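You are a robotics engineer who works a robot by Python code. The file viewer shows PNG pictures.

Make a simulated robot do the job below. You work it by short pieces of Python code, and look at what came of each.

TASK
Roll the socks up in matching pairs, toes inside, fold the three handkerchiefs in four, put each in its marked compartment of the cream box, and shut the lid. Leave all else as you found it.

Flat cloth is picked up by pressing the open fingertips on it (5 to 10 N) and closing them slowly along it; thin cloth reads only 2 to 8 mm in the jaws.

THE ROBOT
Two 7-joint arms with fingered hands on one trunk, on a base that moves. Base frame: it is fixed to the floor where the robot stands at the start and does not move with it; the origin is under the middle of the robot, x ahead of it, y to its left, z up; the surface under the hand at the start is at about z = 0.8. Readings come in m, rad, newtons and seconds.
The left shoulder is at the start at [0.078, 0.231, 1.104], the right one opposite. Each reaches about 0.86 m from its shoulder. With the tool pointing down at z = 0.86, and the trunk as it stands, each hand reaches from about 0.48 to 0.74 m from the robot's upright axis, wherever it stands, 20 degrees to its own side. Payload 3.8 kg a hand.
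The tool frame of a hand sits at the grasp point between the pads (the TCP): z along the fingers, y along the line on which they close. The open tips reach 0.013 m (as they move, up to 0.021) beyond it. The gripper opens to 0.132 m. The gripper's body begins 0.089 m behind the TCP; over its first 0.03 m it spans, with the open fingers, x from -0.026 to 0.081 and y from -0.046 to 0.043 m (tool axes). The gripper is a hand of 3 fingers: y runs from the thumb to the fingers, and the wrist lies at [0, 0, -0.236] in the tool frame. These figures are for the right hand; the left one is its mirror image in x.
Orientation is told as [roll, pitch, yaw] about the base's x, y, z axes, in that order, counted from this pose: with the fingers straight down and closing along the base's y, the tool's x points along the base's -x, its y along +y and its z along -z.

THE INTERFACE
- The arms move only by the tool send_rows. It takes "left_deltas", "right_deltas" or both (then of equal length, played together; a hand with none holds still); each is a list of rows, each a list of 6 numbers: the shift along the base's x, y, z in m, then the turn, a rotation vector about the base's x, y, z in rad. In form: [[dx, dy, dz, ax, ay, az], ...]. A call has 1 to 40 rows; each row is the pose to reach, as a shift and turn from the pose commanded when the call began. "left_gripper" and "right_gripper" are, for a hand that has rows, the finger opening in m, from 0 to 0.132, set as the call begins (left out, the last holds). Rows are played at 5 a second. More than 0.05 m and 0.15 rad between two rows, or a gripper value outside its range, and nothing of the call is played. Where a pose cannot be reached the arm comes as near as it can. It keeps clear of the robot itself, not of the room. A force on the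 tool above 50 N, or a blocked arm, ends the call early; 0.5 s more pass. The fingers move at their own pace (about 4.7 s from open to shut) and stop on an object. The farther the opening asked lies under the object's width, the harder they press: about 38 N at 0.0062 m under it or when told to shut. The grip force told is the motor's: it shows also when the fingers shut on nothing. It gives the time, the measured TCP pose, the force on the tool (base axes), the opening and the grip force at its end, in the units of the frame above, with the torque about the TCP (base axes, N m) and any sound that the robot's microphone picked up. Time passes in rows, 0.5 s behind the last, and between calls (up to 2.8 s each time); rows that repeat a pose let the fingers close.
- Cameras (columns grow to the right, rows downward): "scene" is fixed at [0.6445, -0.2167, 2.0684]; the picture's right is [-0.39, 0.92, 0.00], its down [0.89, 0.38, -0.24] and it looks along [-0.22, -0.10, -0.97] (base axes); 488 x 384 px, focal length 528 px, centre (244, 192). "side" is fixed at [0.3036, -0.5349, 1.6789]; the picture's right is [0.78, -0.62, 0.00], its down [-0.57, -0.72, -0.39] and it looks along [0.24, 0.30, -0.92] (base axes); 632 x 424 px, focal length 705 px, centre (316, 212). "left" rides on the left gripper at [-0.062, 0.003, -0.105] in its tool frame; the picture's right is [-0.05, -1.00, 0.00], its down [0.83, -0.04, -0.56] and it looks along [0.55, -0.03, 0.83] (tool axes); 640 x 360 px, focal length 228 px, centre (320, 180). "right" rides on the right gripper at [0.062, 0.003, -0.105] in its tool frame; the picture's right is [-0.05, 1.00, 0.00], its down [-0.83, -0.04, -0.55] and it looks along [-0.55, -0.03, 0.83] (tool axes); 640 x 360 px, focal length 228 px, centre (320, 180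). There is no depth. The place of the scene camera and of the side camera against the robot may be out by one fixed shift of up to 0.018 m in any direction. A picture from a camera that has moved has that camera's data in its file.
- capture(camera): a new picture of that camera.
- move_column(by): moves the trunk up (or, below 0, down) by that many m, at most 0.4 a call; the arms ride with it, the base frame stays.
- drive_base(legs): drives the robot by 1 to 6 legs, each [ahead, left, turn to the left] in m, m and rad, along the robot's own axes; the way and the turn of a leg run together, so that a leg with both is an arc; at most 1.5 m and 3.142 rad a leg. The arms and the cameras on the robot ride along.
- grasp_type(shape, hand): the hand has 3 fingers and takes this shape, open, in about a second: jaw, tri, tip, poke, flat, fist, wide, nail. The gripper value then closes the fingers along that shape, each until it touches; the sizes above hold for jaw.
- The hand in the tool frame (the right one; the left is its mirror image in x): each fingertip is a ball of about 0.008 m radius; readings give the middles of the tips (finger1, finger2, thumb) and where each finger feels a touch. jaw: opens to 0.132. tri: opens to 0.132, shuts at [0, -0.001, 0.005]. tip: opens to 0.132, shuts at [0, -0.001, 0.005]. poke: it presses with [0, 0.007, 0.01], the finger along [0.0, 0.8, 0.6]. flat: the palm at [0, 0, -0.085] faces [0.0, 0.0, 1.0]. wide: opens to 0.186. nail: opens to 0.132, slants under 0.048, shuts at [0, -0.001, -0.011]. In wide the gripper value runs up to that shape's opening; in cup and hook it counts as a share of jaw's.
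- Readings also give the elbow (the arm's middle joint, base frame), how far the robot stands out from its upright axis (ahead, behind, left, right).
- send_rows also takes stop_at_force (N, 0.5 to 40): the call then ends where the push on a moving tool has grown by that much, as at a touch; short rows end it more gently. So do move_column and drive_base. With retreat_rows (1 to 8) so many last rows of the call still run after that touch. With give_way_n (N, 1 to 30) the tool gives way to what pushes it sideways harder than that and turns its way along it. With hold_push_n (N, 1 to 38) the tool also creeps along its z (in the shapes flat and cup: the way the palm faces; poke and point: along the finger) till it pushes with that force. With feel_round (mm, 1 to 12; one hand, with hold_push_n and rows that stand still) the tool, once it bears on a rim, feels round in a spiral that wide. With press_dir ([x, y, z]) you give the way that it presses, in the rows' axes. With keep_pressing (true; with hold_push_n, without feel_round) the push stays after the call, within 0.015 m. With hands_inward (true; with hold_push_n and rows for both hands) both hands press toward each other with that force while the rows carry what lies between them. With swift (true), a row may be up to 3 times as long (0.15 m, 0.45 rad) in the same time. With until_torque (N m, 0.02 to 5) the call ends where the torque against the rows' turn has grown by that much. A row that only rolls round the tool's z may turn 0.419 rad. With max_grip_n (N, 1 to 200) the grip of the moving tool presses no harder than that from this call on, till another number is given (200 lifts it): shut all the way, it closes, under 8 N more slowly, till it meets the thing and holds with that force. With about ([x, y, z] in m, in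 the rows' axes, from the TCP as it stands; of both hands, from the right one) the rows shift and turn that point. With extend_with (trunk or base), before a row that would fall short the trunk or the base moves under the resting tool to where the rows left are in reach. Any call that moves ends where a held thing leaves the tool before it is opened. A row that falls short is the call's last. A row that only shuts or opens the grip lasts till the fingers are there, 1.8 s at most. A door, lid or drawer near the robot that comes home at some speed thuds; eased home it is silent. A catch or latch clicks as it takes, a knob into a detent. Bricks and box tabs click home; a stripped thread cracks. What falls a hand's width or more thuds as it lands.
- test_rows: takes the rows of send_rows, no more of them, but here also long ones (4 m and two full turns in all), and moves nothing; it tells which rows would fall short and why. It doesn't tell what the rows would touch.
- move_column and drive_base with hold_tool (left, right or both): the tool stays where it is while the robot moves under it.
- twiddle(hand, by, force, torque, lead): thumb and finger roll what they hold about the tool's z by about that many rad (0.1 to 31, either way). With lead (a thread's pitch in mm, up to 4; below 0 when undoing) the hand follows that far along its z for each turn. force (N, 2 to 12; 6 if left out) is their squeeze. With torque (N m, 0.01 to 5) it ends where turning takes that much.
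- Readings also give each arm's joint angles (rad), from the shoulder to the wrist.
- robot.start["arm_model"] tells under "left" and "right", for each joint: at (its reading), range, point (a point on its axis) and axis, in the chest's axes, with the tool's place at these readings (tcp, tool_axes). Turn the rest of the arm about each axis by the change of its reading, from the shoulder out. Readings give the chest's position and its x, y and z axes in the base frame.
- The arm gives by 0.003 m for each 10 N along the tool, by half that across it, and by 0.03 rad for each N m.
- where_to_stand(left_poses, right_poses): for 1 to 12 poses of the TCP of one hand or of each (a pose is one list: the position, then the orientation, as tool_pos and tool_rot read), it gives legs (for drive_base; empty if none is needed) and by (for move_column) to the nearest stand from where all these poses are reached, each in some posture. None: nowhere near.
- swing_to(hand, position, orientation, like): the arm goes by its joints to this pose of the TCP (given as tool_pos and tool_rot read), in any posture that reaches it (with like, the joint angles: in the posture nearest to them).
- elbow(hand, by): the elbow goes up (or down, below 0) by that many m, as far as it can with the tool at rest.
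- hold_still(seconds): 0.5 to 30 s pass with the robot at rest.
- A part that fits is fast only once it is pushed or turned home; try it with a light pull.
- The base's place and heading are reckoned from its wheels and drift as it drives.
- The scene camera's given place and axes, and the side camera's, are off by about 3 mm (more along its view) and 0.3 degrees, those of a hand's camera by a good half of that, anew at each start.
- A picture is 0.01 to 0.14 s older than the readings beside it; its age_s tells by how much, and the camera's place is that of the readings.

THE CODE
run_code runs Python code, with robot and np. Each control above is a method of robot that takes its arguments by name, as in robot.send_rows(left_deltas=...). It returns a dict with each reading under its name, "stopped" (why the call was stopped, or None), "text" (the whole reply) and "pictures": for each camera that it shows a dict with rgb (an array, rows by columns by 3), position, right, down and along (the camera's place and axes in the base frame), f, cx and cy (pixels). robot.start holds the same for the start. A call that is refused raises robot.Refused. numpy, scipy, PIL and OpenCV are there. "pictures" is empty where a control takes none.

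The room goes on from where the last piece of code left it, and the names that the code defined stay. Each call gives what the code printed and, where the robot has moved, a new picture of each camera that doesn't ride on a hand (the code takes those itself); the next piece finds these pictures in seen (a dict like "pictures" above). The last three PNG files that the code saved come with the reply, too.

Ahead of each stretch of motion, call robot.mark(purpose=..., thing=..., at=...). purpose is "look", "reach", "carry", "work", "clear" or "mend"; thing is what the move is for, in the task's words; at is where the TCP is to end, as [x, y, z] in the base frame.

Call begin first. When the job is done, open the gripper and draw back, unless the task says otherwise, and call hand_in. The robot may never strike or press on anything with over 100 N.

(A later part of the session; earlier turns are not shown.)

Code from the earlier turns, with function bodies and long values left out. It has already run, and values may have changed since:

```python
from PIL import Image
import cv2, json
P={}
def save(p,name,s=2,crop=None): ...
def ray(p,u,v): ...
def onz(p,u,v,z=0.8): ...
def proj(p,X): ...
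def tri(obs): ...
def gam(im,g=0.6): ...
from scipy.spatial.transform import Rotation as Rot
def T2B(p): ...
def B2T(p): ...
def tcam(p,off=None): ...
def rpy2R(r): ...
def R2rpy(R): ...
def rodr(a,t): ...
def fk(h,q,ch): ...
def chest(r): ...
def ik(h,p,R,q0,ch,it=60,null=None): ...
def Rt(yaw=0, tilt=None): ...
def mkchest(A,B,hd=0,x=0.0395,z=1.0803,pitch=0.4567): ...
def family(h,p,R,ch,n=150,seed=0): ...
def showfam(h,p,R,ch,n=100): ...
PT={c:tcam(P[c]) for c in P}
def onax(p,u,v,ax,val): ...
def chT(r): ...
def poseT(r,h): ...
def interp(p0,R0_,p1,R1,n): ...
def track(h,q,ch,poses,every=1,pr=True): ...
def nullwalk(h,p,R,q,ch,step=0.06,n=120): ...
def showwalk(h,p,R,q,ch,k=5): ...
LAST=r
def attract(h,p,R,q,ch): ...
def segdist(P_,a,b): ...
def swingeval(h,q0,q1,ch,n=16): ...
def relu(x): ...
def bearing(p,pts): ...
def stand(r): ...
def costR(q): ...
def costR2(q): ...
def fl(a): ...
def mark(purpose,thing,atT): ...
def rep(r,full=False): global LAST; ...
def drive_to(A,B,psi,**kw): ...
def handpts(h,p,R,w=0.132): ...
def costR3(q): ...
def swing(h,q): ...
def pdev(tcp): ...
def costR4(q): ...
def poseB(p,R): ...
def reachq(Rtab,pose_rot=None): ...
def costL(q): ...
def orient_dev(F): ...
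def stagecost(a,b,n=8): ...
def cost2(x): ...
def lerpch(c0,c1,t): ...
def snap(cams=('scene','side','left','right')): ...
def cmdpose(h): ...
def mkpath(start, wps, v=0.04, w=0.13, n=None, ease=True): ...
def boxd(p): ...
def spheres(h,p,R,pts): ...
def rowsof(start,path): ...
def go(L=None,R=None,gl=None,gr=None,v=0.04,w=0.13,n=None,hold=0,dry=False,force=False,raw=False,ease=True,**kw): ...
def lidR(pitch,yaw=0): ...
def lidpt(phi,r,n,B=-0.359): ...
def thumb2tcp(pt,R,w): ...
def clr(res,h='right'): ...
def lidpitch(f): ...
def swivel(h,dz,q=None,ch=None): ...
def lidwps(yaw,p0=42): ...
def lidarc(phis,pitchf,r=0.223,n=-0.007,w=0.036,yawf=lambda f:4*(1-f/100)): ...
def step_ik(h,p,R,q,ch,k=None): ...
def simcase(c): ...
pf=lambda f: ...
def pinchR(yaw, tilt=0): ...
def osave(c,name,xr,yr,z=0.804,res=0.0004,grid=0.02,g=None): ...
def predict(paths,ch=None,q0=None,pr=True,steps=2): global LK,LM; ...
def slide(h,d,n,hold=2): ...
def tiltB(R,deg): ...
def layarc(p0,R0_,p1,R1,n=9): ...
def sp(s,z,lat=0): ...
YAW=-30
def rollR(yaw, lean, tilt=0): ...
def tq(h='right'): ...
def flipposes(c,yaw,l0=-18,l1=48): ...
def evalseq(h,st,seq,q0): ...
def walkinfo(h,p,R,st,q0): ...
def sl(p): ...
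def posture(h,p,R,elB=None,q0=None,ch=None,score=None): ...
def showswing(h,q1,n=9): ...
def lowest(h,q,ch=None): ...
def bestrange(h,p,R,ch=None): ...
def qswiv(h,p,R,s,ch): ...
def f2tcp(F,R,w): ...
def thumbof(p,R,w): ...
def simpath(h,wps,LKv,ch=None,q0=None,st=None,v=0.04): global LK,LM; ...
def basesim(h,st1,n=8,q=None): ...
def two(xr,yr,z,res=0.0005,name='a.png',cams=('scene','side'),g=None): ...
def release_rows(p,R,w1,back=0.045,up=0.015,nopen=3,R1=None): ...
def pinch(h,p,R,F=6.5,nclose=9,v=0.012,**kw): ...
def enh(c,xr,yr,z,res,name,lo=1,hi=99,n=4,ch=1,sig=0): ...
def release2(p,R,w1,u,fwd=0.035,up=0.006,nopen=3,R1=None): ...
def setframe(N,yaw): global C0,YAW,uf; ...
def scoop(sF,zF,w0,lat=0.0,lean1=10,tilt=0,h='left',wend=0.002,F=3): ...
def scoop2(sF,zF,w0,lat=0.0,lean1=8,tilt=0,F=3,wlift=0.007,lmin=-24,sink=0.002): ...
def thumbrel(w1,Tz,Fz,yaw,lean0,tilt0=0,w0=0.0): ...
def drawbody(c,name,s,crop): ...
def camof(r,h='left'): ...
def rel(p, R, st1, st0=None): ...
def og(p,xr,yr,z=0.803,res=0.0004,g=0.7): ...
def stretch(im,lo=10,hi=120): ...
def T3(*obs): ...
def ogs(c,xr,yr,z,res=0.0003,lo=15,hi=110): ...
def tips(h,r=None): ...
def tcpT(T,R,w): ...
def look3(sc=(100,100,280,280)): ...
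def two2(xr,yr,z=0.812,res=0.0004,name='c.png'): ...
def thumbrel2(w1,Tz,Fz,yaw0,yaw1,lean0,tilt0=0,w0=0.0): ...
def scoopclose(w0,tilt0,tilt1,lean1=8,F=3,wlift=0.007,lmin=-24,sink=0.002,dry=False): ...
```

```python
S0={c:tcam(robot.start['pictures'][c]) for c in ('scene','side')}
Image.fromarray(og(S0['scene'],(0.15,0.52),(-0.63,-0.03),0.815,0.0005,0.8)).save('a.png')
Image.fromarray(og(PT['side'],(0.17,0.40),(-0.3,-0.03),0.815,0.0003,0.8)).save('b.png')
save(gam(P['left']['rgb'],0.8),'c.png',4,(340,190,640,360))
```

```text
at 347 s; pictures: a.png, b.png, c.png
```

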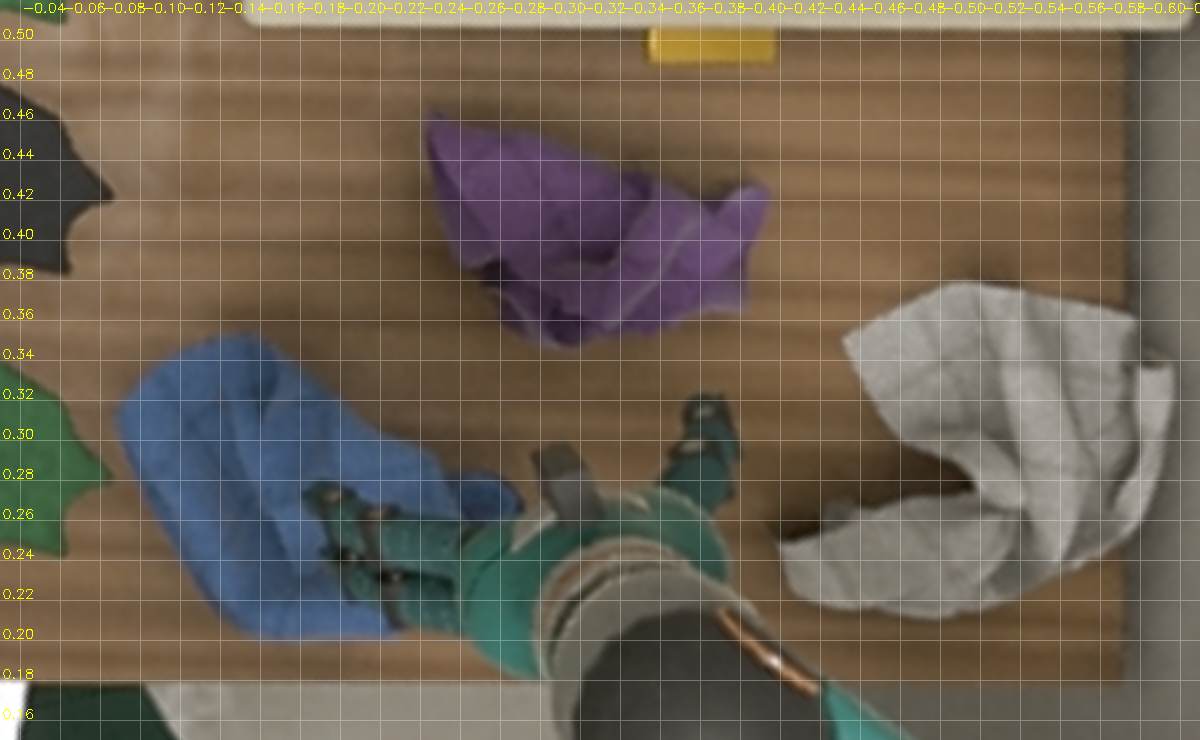

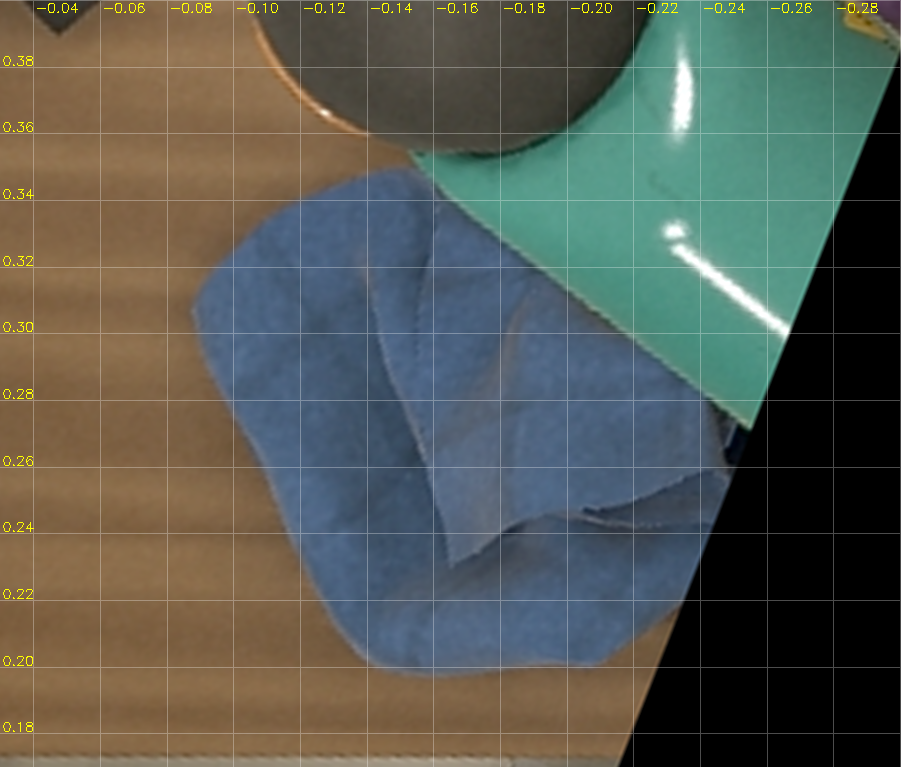

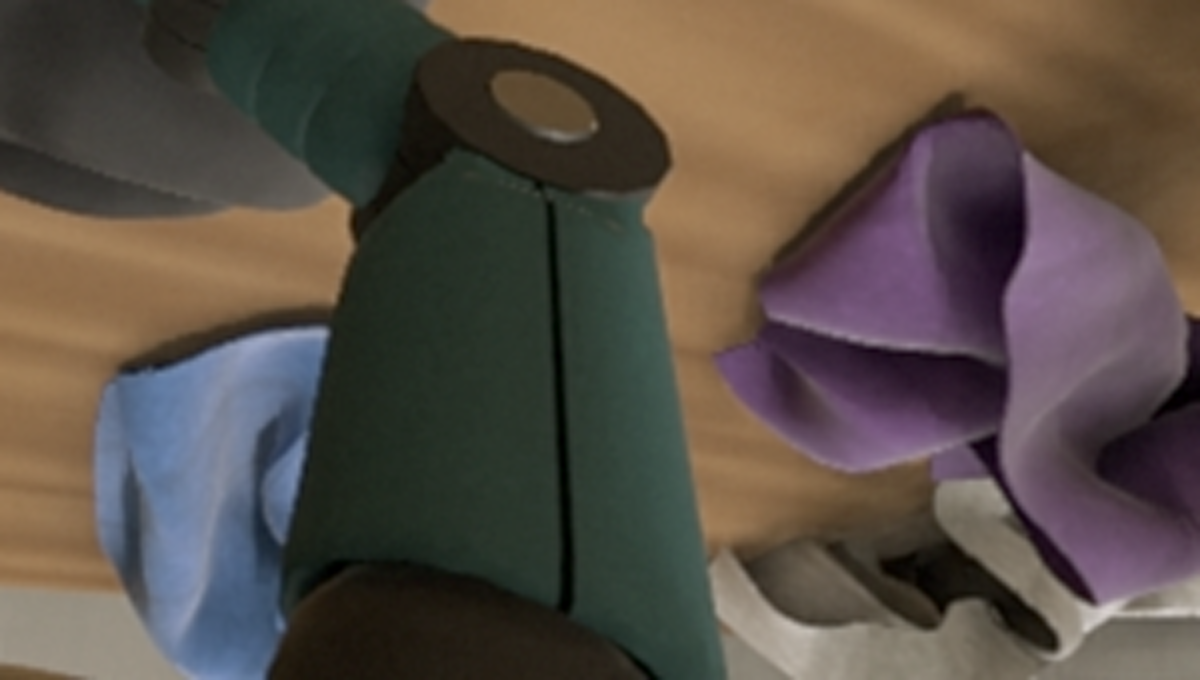

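```python
save(stretch(S0['scene']['rgb'],10,150),'a.png',12,(185,118,255,198))
save(stretch(S0['side']['rgb'],10,150),'b.png',7,(170,335,310,424))
save(stretch(P['right']['rgb'],5,130),'c.png',4,(40,0,340,100))
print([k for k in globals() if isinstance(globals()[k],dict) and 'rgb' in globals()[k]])
```

```text
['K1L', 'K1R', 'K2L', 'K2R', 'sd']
at 347 s; pictures: a.png, b.png, c.png
```

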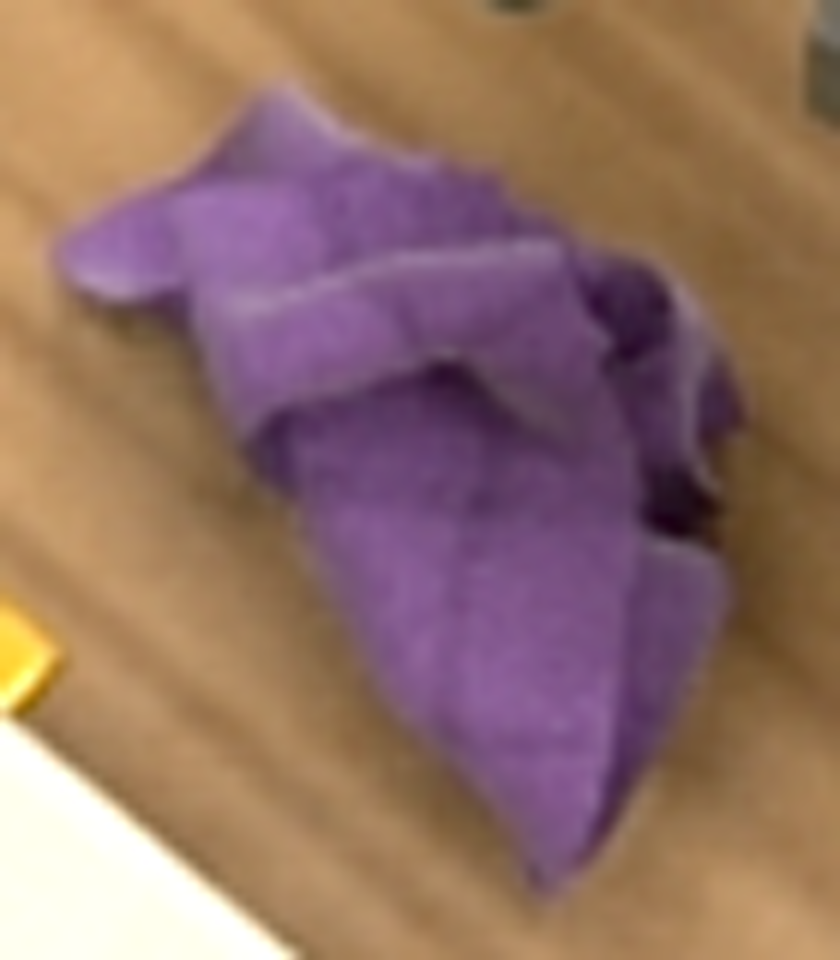

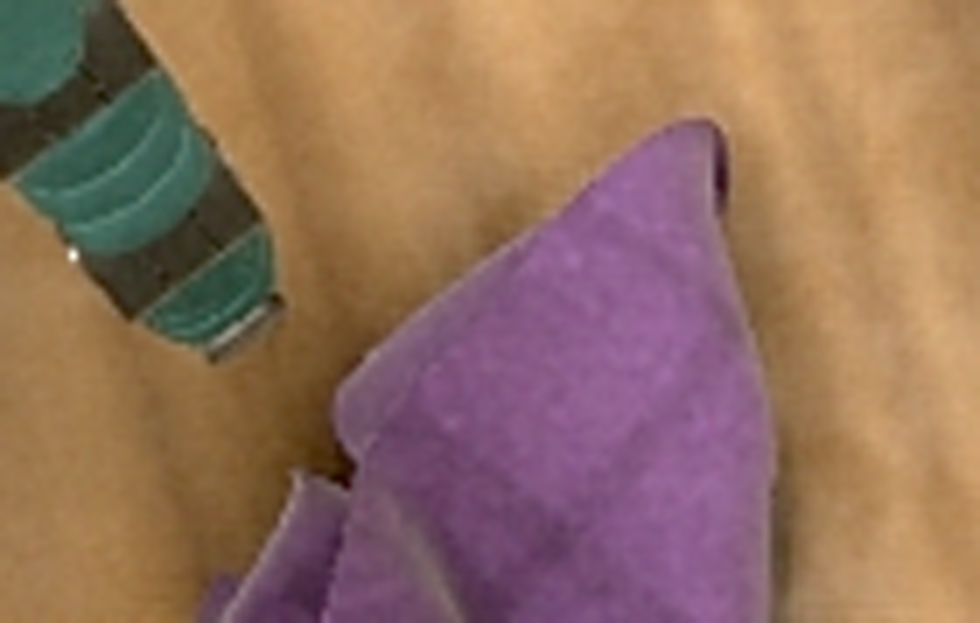

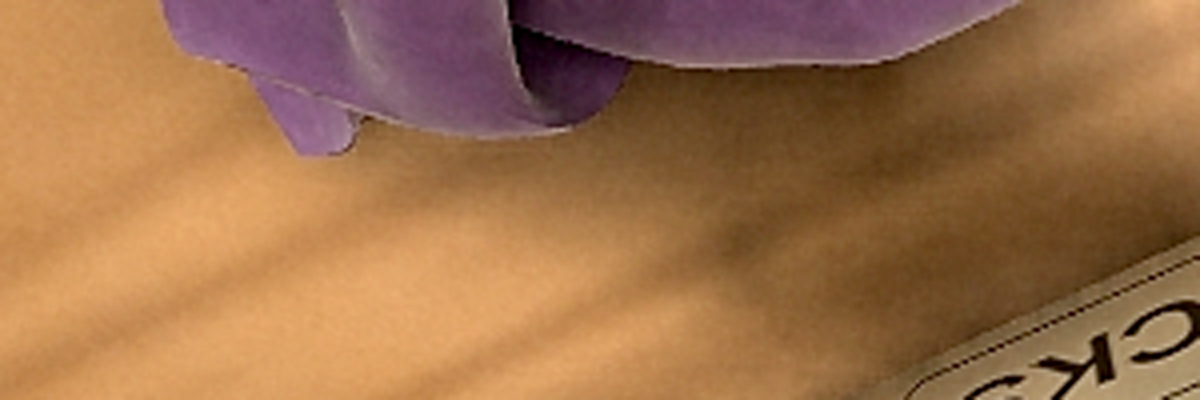

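```python
pl,Rl=cmdpose('left')
mark('reach','purple handkerchief',[0.385,-0.25,0.83])
r=go(L=[(pl+[0,0,0.035],rollR(16,8,1)),(np.array([0.42,-0.06,0.905]),rollR(0,20,3)),(np.array([0.385,-0.185,0.895]),rollR(-20,28,4))])
snap()
save(gam(P['left']['rgb'],0.8),'a.png',2)
two2((0.18,0.54),(-0.42,0.14),0.815,0.0006,'b.png')
```

```text
pred left 9 rows; err 0.000 wallL 0.186 wallR 0.424 back 0.374 table 0.116 box 0.103 atlim [np.int64(6)] el [0.139 0.02  1.012] q [ 1.13 -0.22  0.02  1.07  0.48 -1.87  1.76]
   alt left elbow B range 0.056 0.108 end [0.153 0.056 1.016] ok True
t 349.4 stand [-0.119 -0.123  5.785] stopped: None
  L p [ 0.3848 -0.1859  0.8953] z [-0.1  -0.46 -0.88] y [ 0.3   0.83 -0.47] w 0.0439 gf 0.1 F [-0.8  0.4  0.2] el [0.147 0.039 1.013] q [ 1.14 -0.14 -0.11  1.07  0.63 -1.83  1.83]
  R p [ 0.4997 -0.2801  0.9495] z [ 0.29 -0.   -0.96] y [0.32 0.94 0.1 ] w 0.0425 gf 0.1 F [-0.4  0.1 -0.3] el [ 0.218 -0.459  1.066] q [ 1.12  0.66 -0.5   1.45  0.82 -1.78 -0.5 ]
   > left joints allow a turn about the tool's z of: [5.061, -1.396]
   > stops so far: 2
at 349 s; pictures: scene, side, a.png, b.png
```

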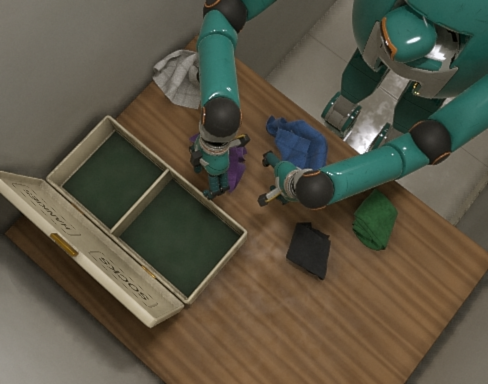

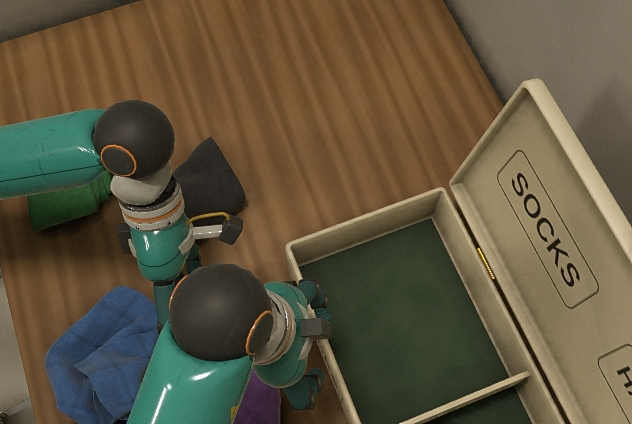

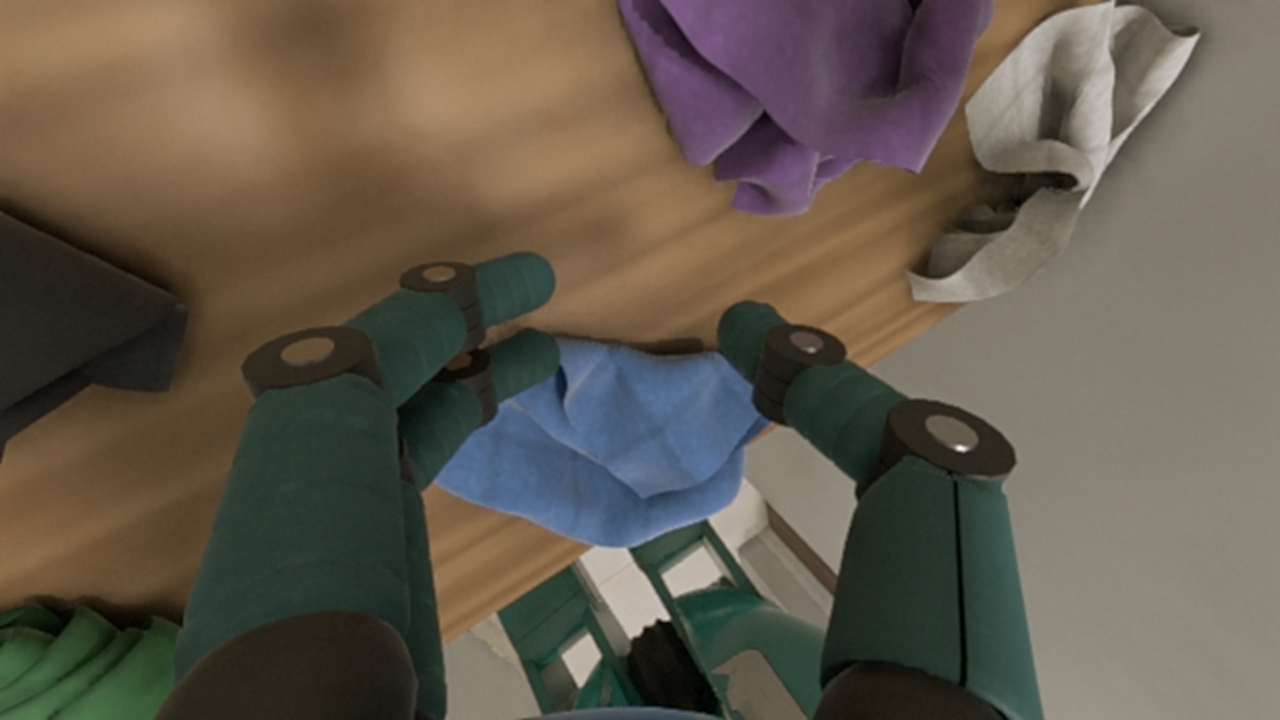

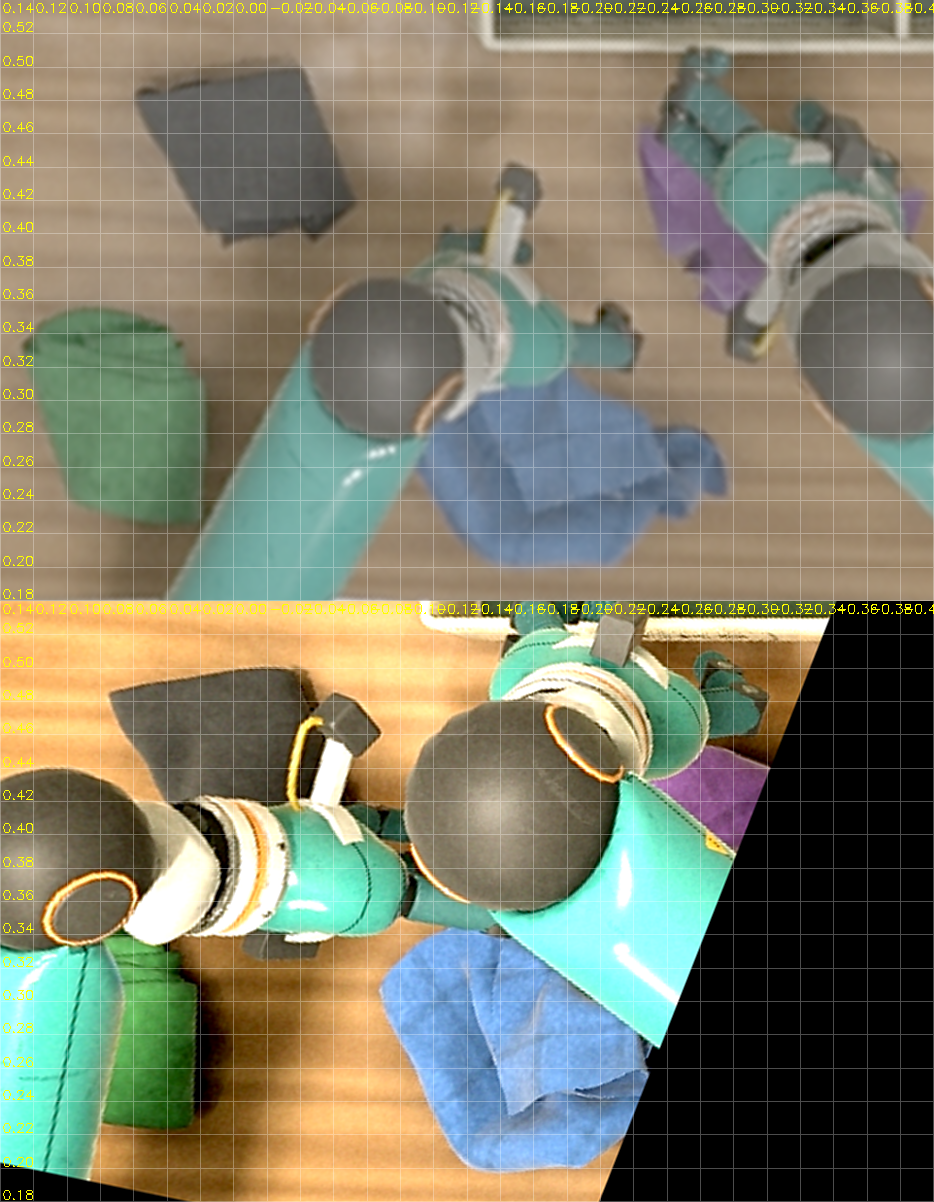

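```python
save(stretch(P['left']['rgb'],20,150),'a.png',6,(300,0,510,125))
def epi(c1,u,v,c2,im,s,crop,zs=np.arange(0.80,0.90,0.01),col=(0,255,0)):
    for z in zs:
        X=onz(c1,u,v,z);q=proj(c2,X);x=int((q[0]-crop[0])*s);y=int((q[1]-crop[1])*s)
        cv2.circle(im,(x,y),2,col,-1)
        if int(round(z*100))%2==0: cv2.putText(im,'%d'%round(z*100),(x+3,y),0,0.4,col,1)
crop=(185,118,255,198);s=12
im=cv2.resize(stretch(S0['scene']['rgb'],10,150)[crop[1]:crop[3],crop[0]:crop[2]],None,fx=s,fy=s,interpolation=cv2.INTER_CUBIC)
for (u,v),col in zip([(459,86),(358,90),(367,103),(349,83)],[(0,255,0),(255,255,0),(0,255,255),(255,0,0)]): epi(PT['left'],u,v,S0['scene'],im,s,crop,col=col)
Image.fromarray(im).save('b.png')
```

```text
at 349 s; pictures: a.png, b.png
```

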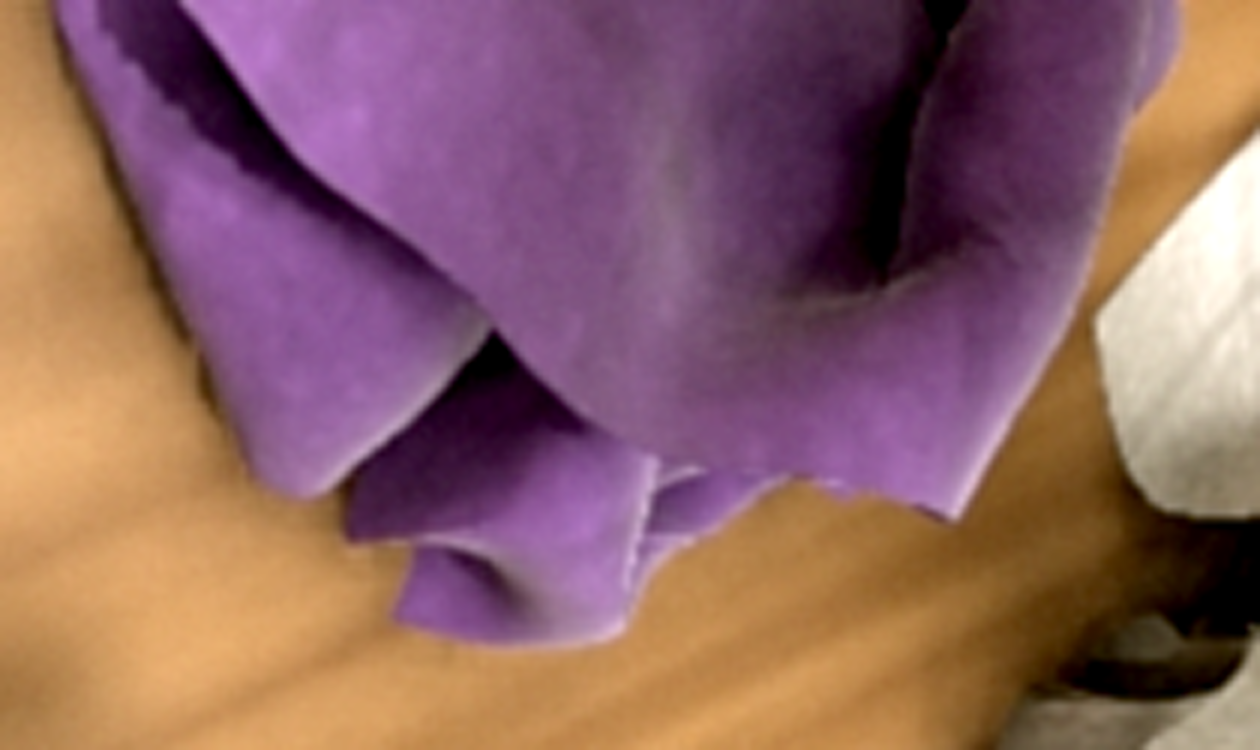

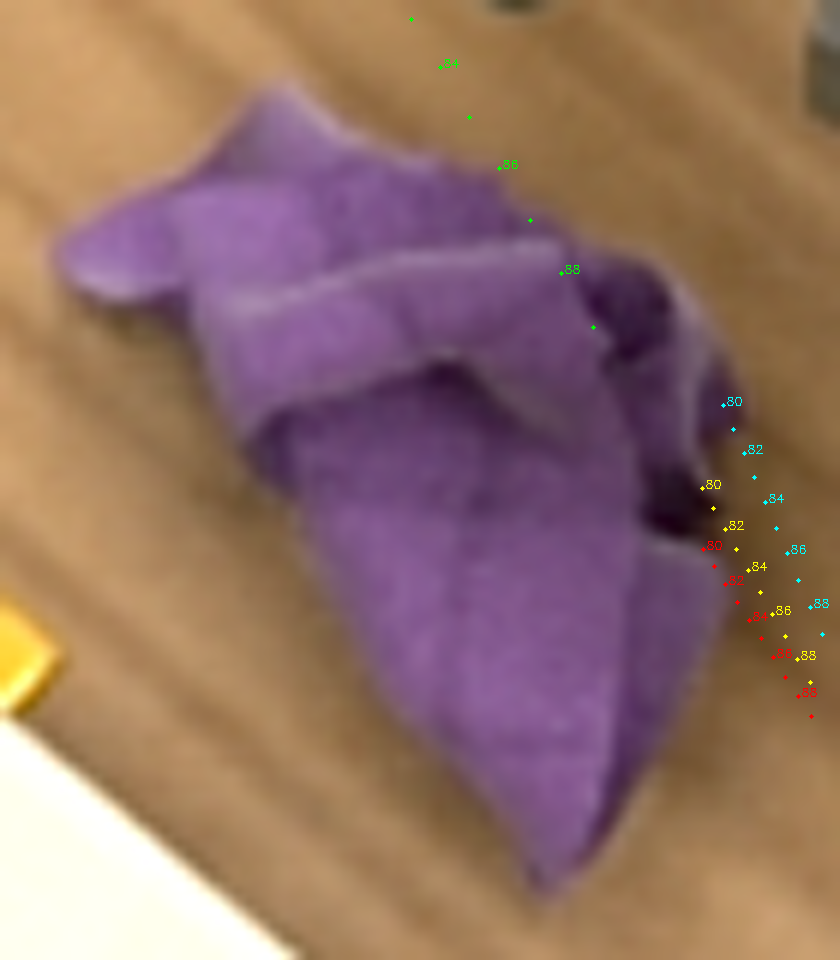

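```python
PH={'p1':dict(PT['left'])}
print(tri([(PT['left'],459,86),(S0['scene'],231.7,138.6)]))
im=cv2.resize(stretch(S0['scene']['rgb'],10,150)[crop[1]:crop[3],crop[0]:crop[2]],None,fx=s,fy=s,interpolation=cv2.INTER_CUBIC)
pts=[(433,80),(409,76),(382,55),(350,27),(470,65),(481,45),(489,15),(447,48)]
cols=[(0,255,0),(255,255,0),(0,255,255),(255,0,0),(255,255,255),(0,0,255),(255,128,0),(0,0,0)]
for (u,v),col in zip(pts,cols): epi(PT['left'],u,v,S0['scene'],im,s,crop,col=col,zs=np.arange(0.81,0.90,0.01))
Image.fromarray(im).save('b.png')
```

```text
(array([ 0.37262368, -0.31825013,  0.87650984]), [array([-0.3,  1.7]), array([-0.4,  0.3])])
at 349 s; pictures: b.png
```

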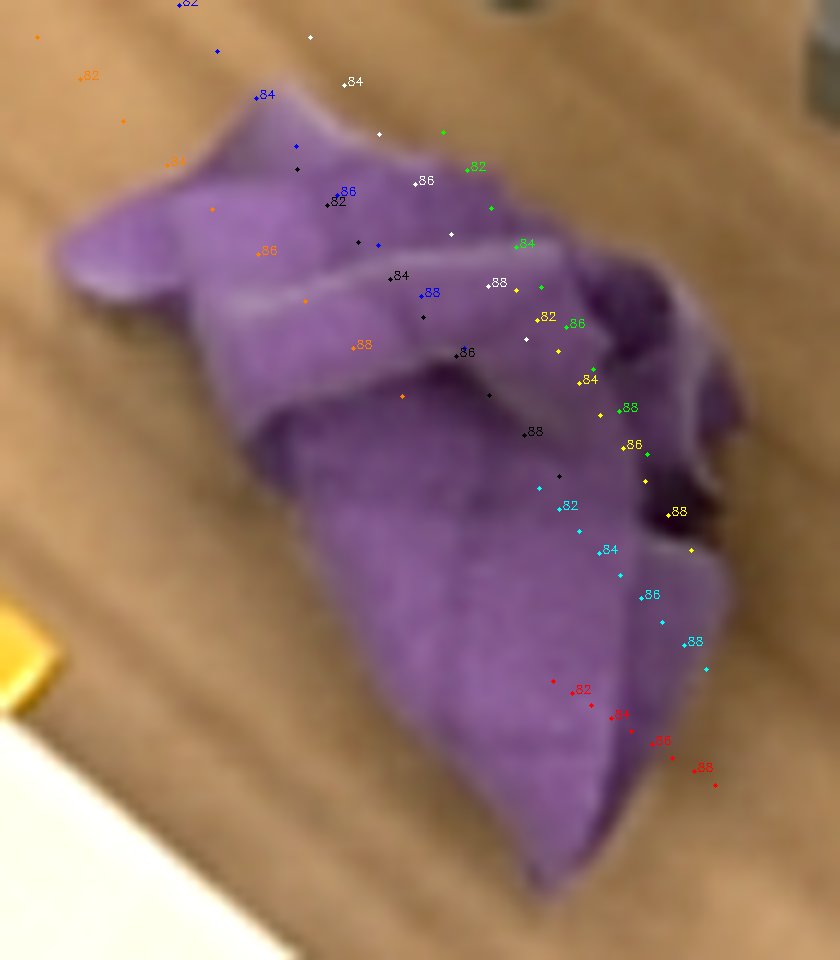

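```python
C=np.array([0.3726,-0.3183,0.8765])
E1=[onz(PT['left'],u,v,z) for (u,v),z in zip(pts[:4],(0.872,0.866,0.856,0.84))]
E2=[onz(PT['left'],u,v,z) for (u,v),z in zip(pts[4:7],(0.873,0.873,0.868))]
print(np.round(E1,3));print(np.round(E2,3));print(onz(PT['left'],447,48,0.862).round(3))
un=lambda v:np.array(v,float)/np.linalg.norm(v)
e1=un(E1[1]-C);e2=un(E2[1]-C);print(e1,e2,np.degrees(np.arccos(e1@e2)),'bis',un(e1+e2),'n',un(np.cross(e2,e1)))
```

```text
[[ 0.386 -0.296  0.872]
 [ 0.394 -0.279  0.866]
 [ 0.412 -0.265  0.856]
 [ 0.432 -0.254  0.84 ]]
[[ 0.384 -0.333  0.873]
 [ 0.394 -0.343  0.873]
 [ 0.411 -0.354  0.868]]
[ 0.399 -0.32   0.862]
[ 0.47031649  0.8528863  -0.22668779] [ 0.66358663 -0.74053706 -0.1061021 ] 107.18429091857098 bis [ 0.95522097  0.09464508 -0.28034836] n [0.27043617 0.10522262 0.95697047]
at 349 s; pictures: none, as the robot has not moved
```

```python
Pp=np.array([0.392,-0.313,0.871]);Rp=rollR(45,50);pre=Pp-0.045*Rp[:,2]
mark('reach','purple handkerchief: corner',Pp)
go(L=[(np.array([0.372,-0.24,0.91]),rollR(15,40)),(pre,Rp),(Pp,Rp)],R=[],dry=True)
```

```text
pred left 12 rows; err 0.000 wallL 0.223 wallR 0.305 back 0.423 table 0.093 box 0.106 atlim [np.int64(2), np.int64(7)] el [ 0.034 -0.018  0.931] q [ 0.69 -0.38 -0.42  1.38  0.07 -1.12  2.97]
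 pred right 12 rows; err 0.000 wallL 0.584 wallR 0.077 back 0.385 table 0.194 box 0.128 atlim [] el [ 0.218 -0.458  1.066] q [ 1.12  0.66 -0.5   1.45  0.82 -1.78 -0.5 ]
 pred arms apart 0.042
   alt left elbow B range -0.018 0.04 end [ 0.034 -0.018  0.931] ok True
   alt right elbow B range -0.467 -0.46 end [ 0.22  -0.467  1.078] ok True
 test: ["left hand would fall short: row 10, 11, 12 (row 10: the arm would meet the robot's body; short by 0.012 m and 0.105 rad; another posture of the arm reaches the last pose; with extend_with the robot looks for a place from which the rows are in reach)"]
at 349 s; pictures: scene, side
```

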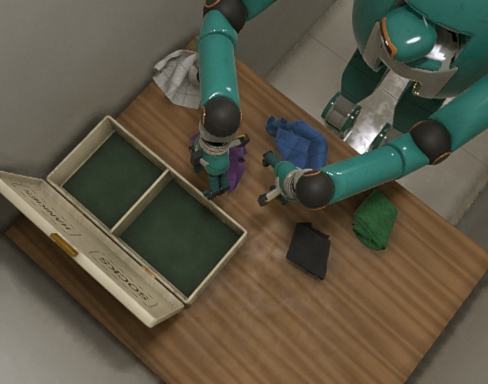

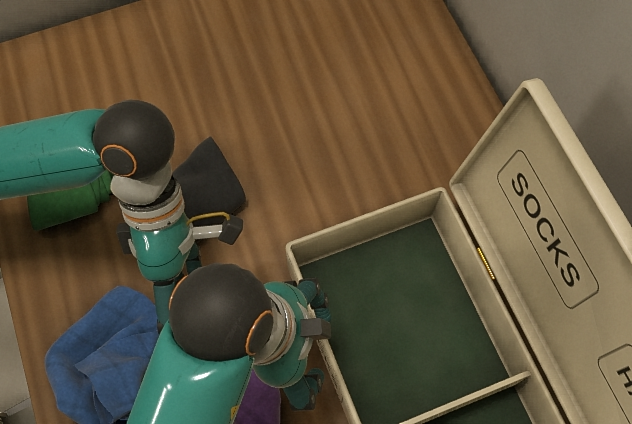

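```python
def fam(h,p,R,ch=None,q=None,every=6):
    ch=chT(LAST) if ch is None else ch;q=np.array(LAST[h+'_joint angles']) if q is None else q
    res=nullwalk(h,p,R,q,ch)
    if not res: print('  none');return []
    for qq,pts in res[::every]:
        s_=lowest(h,qq,ch)
        if -30<s_<120: print('  sw %4.0f'%s_,qq.round(2),'el',pts[3].round(3))
    return res
def summ(h,o,ch=None):
    Q=np.array([x[0] for x in o]);E=np.array([x[2][3] for x in o])
    return 'err %.4f elB %.3f..%.3f sw %.0f q2min %.2f q4 %.2f..%.2f q6 %.2f..%.2f q7 %.2f..%.2f qend %s'%(max(x[1] for x in o),E[:,1].min(),E[:,1].max(),lowest(h,o[-1][0],ch),Q[:,1].min(),Q[:,3].min(),Q[:,3].max(),Q[:,5].min(),Q[:,5].max(),Q[:,6].min(),Q[:,6].max(),o[-1][0].round(2))
print('now sw',lowest('left',np.array(LAST['left_joint angles'])),lowest('right',np.array(LAST['right_joint angles'])))
for yw,ln in [(45,50),(25,48),(10,45)]:
    print(yw,ln);fam('left',Pp,rollR(yw,ln))
```

```text
now sw 7.1387980960708415 51.64828233872818
45 50
  sw   -4 [ 0.69 -0.38 -0.42  1.38  0.07 -1.12  2.97] el [ 0.034 -0.018  0.931]
25 48
  sw   42 [ 1.07  0.04 -0.82  1.26  0.85 -0.95  2.97] el [0.141 0.084 0.99 ]
  sw   26 [ 0.96 -0.09 -0.62  1.26  0.7  -1.07  2.82] el [0.114 0.055 0.965]
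  sw    9 [ 0.88 -0.23 -0.42  1.25  0.54 -1.18  2.66] el [0.087 0.02  0.952]
  sw   -7 [ 0.82 -0.38 -0.21  1.25  0.37 -1.25  2.5 ] el [ 0.063 -0.017  0.951]
10 45
  sw  119 [ 1.75  0.17 -1.85  1.06  2.53 -0.39  2.26] el [0.208 0.068 1.174]
  sw  110 [ 1.67  0.19 -1.72  1.06  2.26 -0.45  2.42] el [0.207 0.078 1.155]
  sw   99 [ 1.58  0.2  -1.55  1.06  1.99 -0.54  2.53] el [0.204 0.088 1.131]
  sw   85 [ 1.47  0.18 -1.36  1.06  1.74 -0.66  2.6 ] el [0.198 0.093 1.101]
  sw   71 [ 1.36  0.14 -1.15  1.05  1.51 -0.8   2.61] el [0.186 0.091 1.068]
  sw   55 [ 1.25  0.07 -0.93  1.05  1.3  -0.94  2.58] el [0.171 0.08  1.037]
  sw   39 [ 1.15 -0.02 -0.71  1.04  1.1  -1.07  2.52] el [0.152 0.062 1.012]
  sw   23 [ 1.07 -0.13 -0.49  1.04  0.9  -1.19  2.43] el [0.133 0.037 0.994]
  sw    7 [ 1.02 -0.25 -0.27  1.04  0.7  -1.3   2.32] el [0.114 0.009 0.985]
  sw   -8 [ 1.   -0.38 -0.05  1.03  0.49 -1.37  2.2 ] el [ 0.098 -0.021  0.985]
at 349 s; pictures: none, as the robot has not moved
```

```python
def HR(head,pitch,roll=0,top='fingers'):
    # tool pointing along heading (deg from +A toward +B), pitch deg from straight down; fingers or thumb on top
    R=rollR(-90+head,-pitch) if top=='fingers' else rollR(90+head,pitch)
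    return R@Rot.from_euler('z',np.radians(roll)).as_matrix()
print(HR(0,45).round(2),HR(-72,48,top='thumb').round(2))
Rp=rollR(18,48);pre=Pp-0.045*Rp[:,2]
for dz in (0,0.015,0.03):
  q0=swivel('left',dz) if dz else np.array(LAST['left_joint angles'])
  for LKv in (0,1):
    ok,o=simpath('left',[(np.array([0.378,-0.235,0.908]),rollR(0,38)),(pre,Rp),(Pp,Rp)],LKv,q0={'left':q0});print(dz,LKv,ok,summ('left',o))
    ok,o=simpath('left',[(np.array([0.39,-0.26,0.95]),rollR(5,45)),(np.array([0.45,-0.15,1.08]),HR(-30,45,roll=-90)),(np.array([0.56,-0.02,1.18]),HR(0,70))],LKv,q0={'left':o[-1][0]},st=(Pp,Rp));print('    lift',ok,summ('left',o))
print(HR(-30,45,roll=-90).round(2),HR(-30,45,roll=90).round(2))
go(L=[(np.array([0.378,-0.235,0.908]),rollR(0,38)),(pre,Rp),(Pp,Rp)],R=[],dry=True);
```

```text
[[-0.    0.71  0.71]
 [ 1.    0.    0.  ]
 [ 0.    0.71 -0.71]] [[-0.95 -0.21  0.23]
 [-0.31  0.64 -0.71]
 [ 0.   -0.74 -0.67]]
0 0 True err 0.0001 elB -0.018..0.034 sw -8 q2min -0.38 q4 1.09..1.36 q6 -1.82..-1.30 q7 1.89..2.35 qend [ 0.88 -0.38 -0.13  1.17  0.45 -1.3   2.34]
    lift True err 0.0002 elB -0.013..0.208 sw 61 q2min -0.36 q4 1.20..1.65 q6 -1.77..-1.35 q7 0.96..2.33 qend [ 1.42  0.53 -0.73  1.59  0.29 -1.35  0.96]
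0 1 True err 0.0001 elB 0.019..0.038 sw 9 q2min -0.24 q4 1.09..1.36 q6 -1.81..-1.21 q7 1.90..2.50 qend [ 0.93 -0.23 -0.36  1.17  0.65 -1.21  2.5 ]
    lift True err 0.0001 elB 0.033..0.228 sw 75 q2min -0.17 q4 1.21..1.66 q6 -1.63..-1.26 q7 1.14..2.50 qend [ 1.54  0.64 -0.95  1.6   0.41 -1.29  1.14]
0.015 0 True err 0.0001 elB 0.027..0.081 sw 12 q2min -0.20 q4 1.10..1.36 q6 -1.67..-1.19 q7 2.04..2.55 qend [ 0.94 -0.2  -0.41  1.17  0.69 -1.19  2.52]
    lift True err 0.0001 elB 0.034..0.227 sw 75 q2min -0.17 q4 1.21..1.66 q6 -1.63..-1.26 q7 1.14..2.51 qend [ 1.54  0.64 -0.94  1.6   0.41 -1.29  1.14]
0.015 1 True err 0.0001 elB 0.031..0.081 sw 14 q2min -0.18 q4 1.10..1.36 q6 -1.67..-1.18 q7 2.04..2.56 qend [ 0.94 -0.18 -0.43  1.18  0.71 -1.18  2.54]
    lift True err 0.0002 elB 0.041..0.229 sw 77 q2min -0.14 q4 1.21..1.66 q6 -1.60..-1.23 q7 1.16..2.53 qend [ 1.56  0.65 -0.97  1.6   0.43 -1.28  1.16]
0.03 0 True err 0.0001 elB 0.053..0.102 sw 25 q2min -0.09 q4 1.10..1.37 q6 -1.57..-1.10 q7 2.09..2.66 qend [ 1.   -0.09 -0.57  1.18  0.83 -1.1   2.63]
    lift True err 0.0002 elB 0.061..0.234 sw 83 q2min -0.06 q4 1.21..1.66 q6 -1.52..-1.16 q7 1.24..2.61 qend [ 1.62  0.69 -1.08  1.6   0.47 -1.24  1.24]
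0.03 1 True err 0.0001 elB 0.053..0.102 sw 25 q2min -0.09 q4 1.10..1.37 q6 -1.57..-1.10 q7 2.09..2.66 qend [ 1.   -0.09 -0.57  1.18  0.83 -1.1   2.63]
    lift True err 0.0002 elB 0.061..0.234 sw 83 q2min -0.06 q4 1.21..1.66 q6 -1.52..-1.16 q7 1.24..2.61 qend [ 1.62  0.69 -1.08  1.6   0.47 -1.24  1.24]
[[-0.61  0.5   0.61]
 [ 0.35  0.87 -0.35]
 [-0.71  0.   -0.71]] [[ 0.61 -0.5   0.61]
 [-0.35 -0.87 -0.35]
 [ 0.71  0.   -0.71]]
 pred left 8 rows; err 0.000 wallL 0.223 wallR 0.323 back 0.423 table 0.096 box 0.086 atlim [np.int64(2)] el [ 0.076 -0.018  0.962] q [ 0.88 -0.38 -0.13  1.17  0.45 -1.3   2.34]
 pred right 8 rows; err 0.000 wallL 0.584 wallR 0.077 back 0.385 table 0.194 box 0.128 atlim [] el [ 0.218 -0.458  1.066] q [ 1.12  0.66 -0.5   1.45  0.82 -1.78 -0.5 ]
 pred arms apart 0.029
   alt left elbow B range 0.019 0.038 end [0.098 0.02  0.962] ok True
   alt right elbow B range -0.466 -0.46 end [ 0.219 -0.466  1.077] ok True
at 349 s; pictures: scene, side
```

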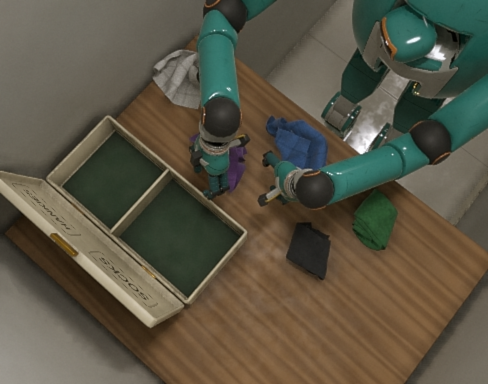

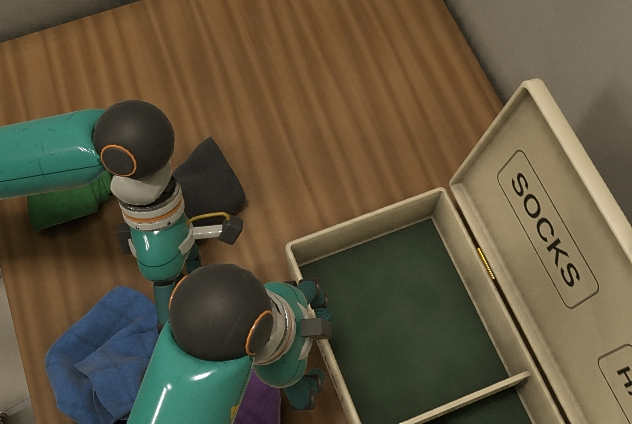

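```python
for tgt,hd,pit in [((0.58,-0.32,1.02),10,45),((0.60,-0.30,1.02),15,45),((0.60,-0.28,1.0),20,40),((0.62,-0.30,1.03),10,45)]:
  for LKv in (0,1):
    ok,o=simpath('right',[(np.array(tgt),HR(hd,pit))],LKv);print(tgt,hd,pit,LKv,ok,summ('right',o))
```

```text
(0.58, -0.32, 1.02) 10 45 0 True err 0.0002 elB -0.474..-0.460 sw 35 q2min 0.60 q4 1.45..1.55 q6 -1.77..-1.48 q7 -0.47..0.31 qend [ 0.96  0.6  -0.14  1.55  0.52 -1.48  0.31]
(0.58, -0.32, 1.02) 10 45 1 True err 0.0002 elB -0.477..-0.462 sw 36 q2min 0.62 q4 1.45..1.55 q6 -1.76..-1.47 q7 -0.46..0.33 qend [ 0.96  0.62 -0.16  1.55  0.54 -1.47  0.33]
(0.6, -0.3, 1.02) 15 45 0 True err 0.0001 elB -0.464..-0.452 sw 34 q2min 0.58 q4 1.44..1.45 q6 -1.76..-1.41 q7 -0.47..0.21 qend [ 1.02  0.58 -0.16  1.44  0.57 -1.41  0.21]
(0.6, -0.3, 1.02) 15 45 1 True err 0.0001 elB -0.467..-0.456 sw 36 q2min 0.59 q4 1.44..1.45 q6 -1.75..-1.40 q7 -0.46..0.22 qend [ 1.02  0.59 -0.18  1.44  0.59 -1.4   0.22]
(0.6, -0.28, 1.0) 20 40 0 True err 0.0002 elB -0.458..-0.440 sw 35 q2min 0.56 q4 1.33..1.44 q6 -1.76..-1.43 q7 -0.47..0.12 qend [ 1.07  0.56 -0.2   1.33  0.64 -1.43  0.12]
(0.6, -0.28, 1.0) 20 40 1 True err 0.0002 elB -0.460..-0.443 sw 36 q2min 0.57 q4 1.33..1.44 q6 -1.75..-1.42 q7 -0.46..0.14 qend [ 1.07  0.57 -0.22  1.33  0.66 -1.42  0.14]
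(0.62, -0.3, 1.03) 10 45 0 True err 0.0002 elB -0.460..-0.438 sw 34 q2min 0.56 q4 1.34..1.44 q6 -1.76..-1.40 q7 -0.47..0.28 qend [ 1.09  0.56 -0.19  1.34  0.51 -1.4   0.28]
(0.62, -0.3, 1.03) 10 45 1 True err 0.0002 elB -0.462..-0.441 sw 36 q2min 0.57 q4 1.34..1.44 q6 -1.76..-1.39 q7 -0.46..0.29 qend [ 1.09  0.57 -0.21  1.34  0.52 -1.39  0.29]
at 349 s; pictures: scene, side
```

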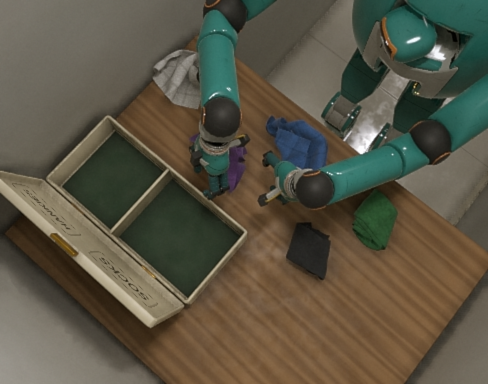

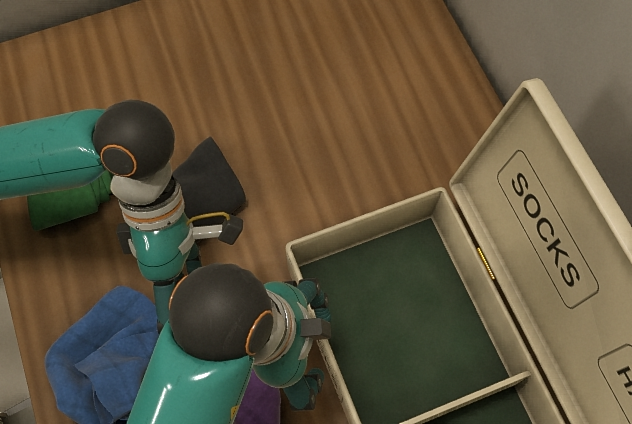

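```python
r=go(L=[(np.array([0.38,-0.232,0.908]),rollR(0,38)),(pre,Rp)],R=[(np.array([0.60,-0.31,1.02]),HR(12,45))],gl=0.03,gr=0.045)
snap()
PH['p2']=dict(PT['left'])
im=cv2.resize(stretch(P['left']['rgb'],15,160),None,fx=2,fy=2,interpolation=cv2.INTER_CUBIC)
def dots(im,cam,pts,s=2,col=(0,255,0),off=(0,0)):
    for X in pts:
        q=(proj(cam,np.array(X))-off)*s;cv2.circle(im,(int(q[0]),int(q[1])),3,col,-1)
dots(im,PT['left'],[C]+E1+E2);dots(im,PT['left'],[Pp],col=(255,0,0))
Image.fromarray(im).save('a.png')
```

```text
pred left 10 rows; err 0.000 wallL 0.223 wallR 0.355 back 0.421 table 0.114 box 0.105 atlim [np.int64(2)] el [ 0.066 -0.015  0.952] q [ 0.83 -0.38 -0.1   1.36  0.43 -1.46  2.35]
 pred right 10 rows; err 0.000 wallL 0.591 wallR 0.069 back 0.329 table 0.162 box 0.130 atlim [] el [ 0.204 -0.454  1.034] q [ 1.01  0.58 -0.16  1.45  0.54 -1.42  0.26]
 pred arms apart 0.061
   alt left elbow B range 0.03 0.04 end [0.091 0.034 0.95 ] ok True
t 351.9 stand [-0.119 -0.123  5.785] stopped: None
  L p [ 0.3809 -0.2808  0.9015] z [ 0.23 -0.71 -0.66] y [-0.21  0.63 -0.75] w 0.0292 gf 0.1 F [-1.   0.3  0. ] el [0.086 0.029 0.949] q [ 0.86 -0.22 -0.3   1.37  0.61 -1.37  2.5 ]
  R p [ 0.5997 -0.3102  1.0199] z [ 0.69  0.15 -0.7 ] y [0.69 0.15 0.71] w 0.0442 gf 0.0 F [-1.2 -0.1 -0.3] el [ 0.203 -0.455  1.034] q [ 1.01  0.58 -0.16  1.45  0.54 -1.42  0.26]
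   > left joints allow a turn about the tool's z of: [6.109, -0.349]
   > right joints allow a turn about the tool's z of: [4.363, -3.665]
   > stops so far: 2
at 352 s; pictures: scene, side, a.png
```

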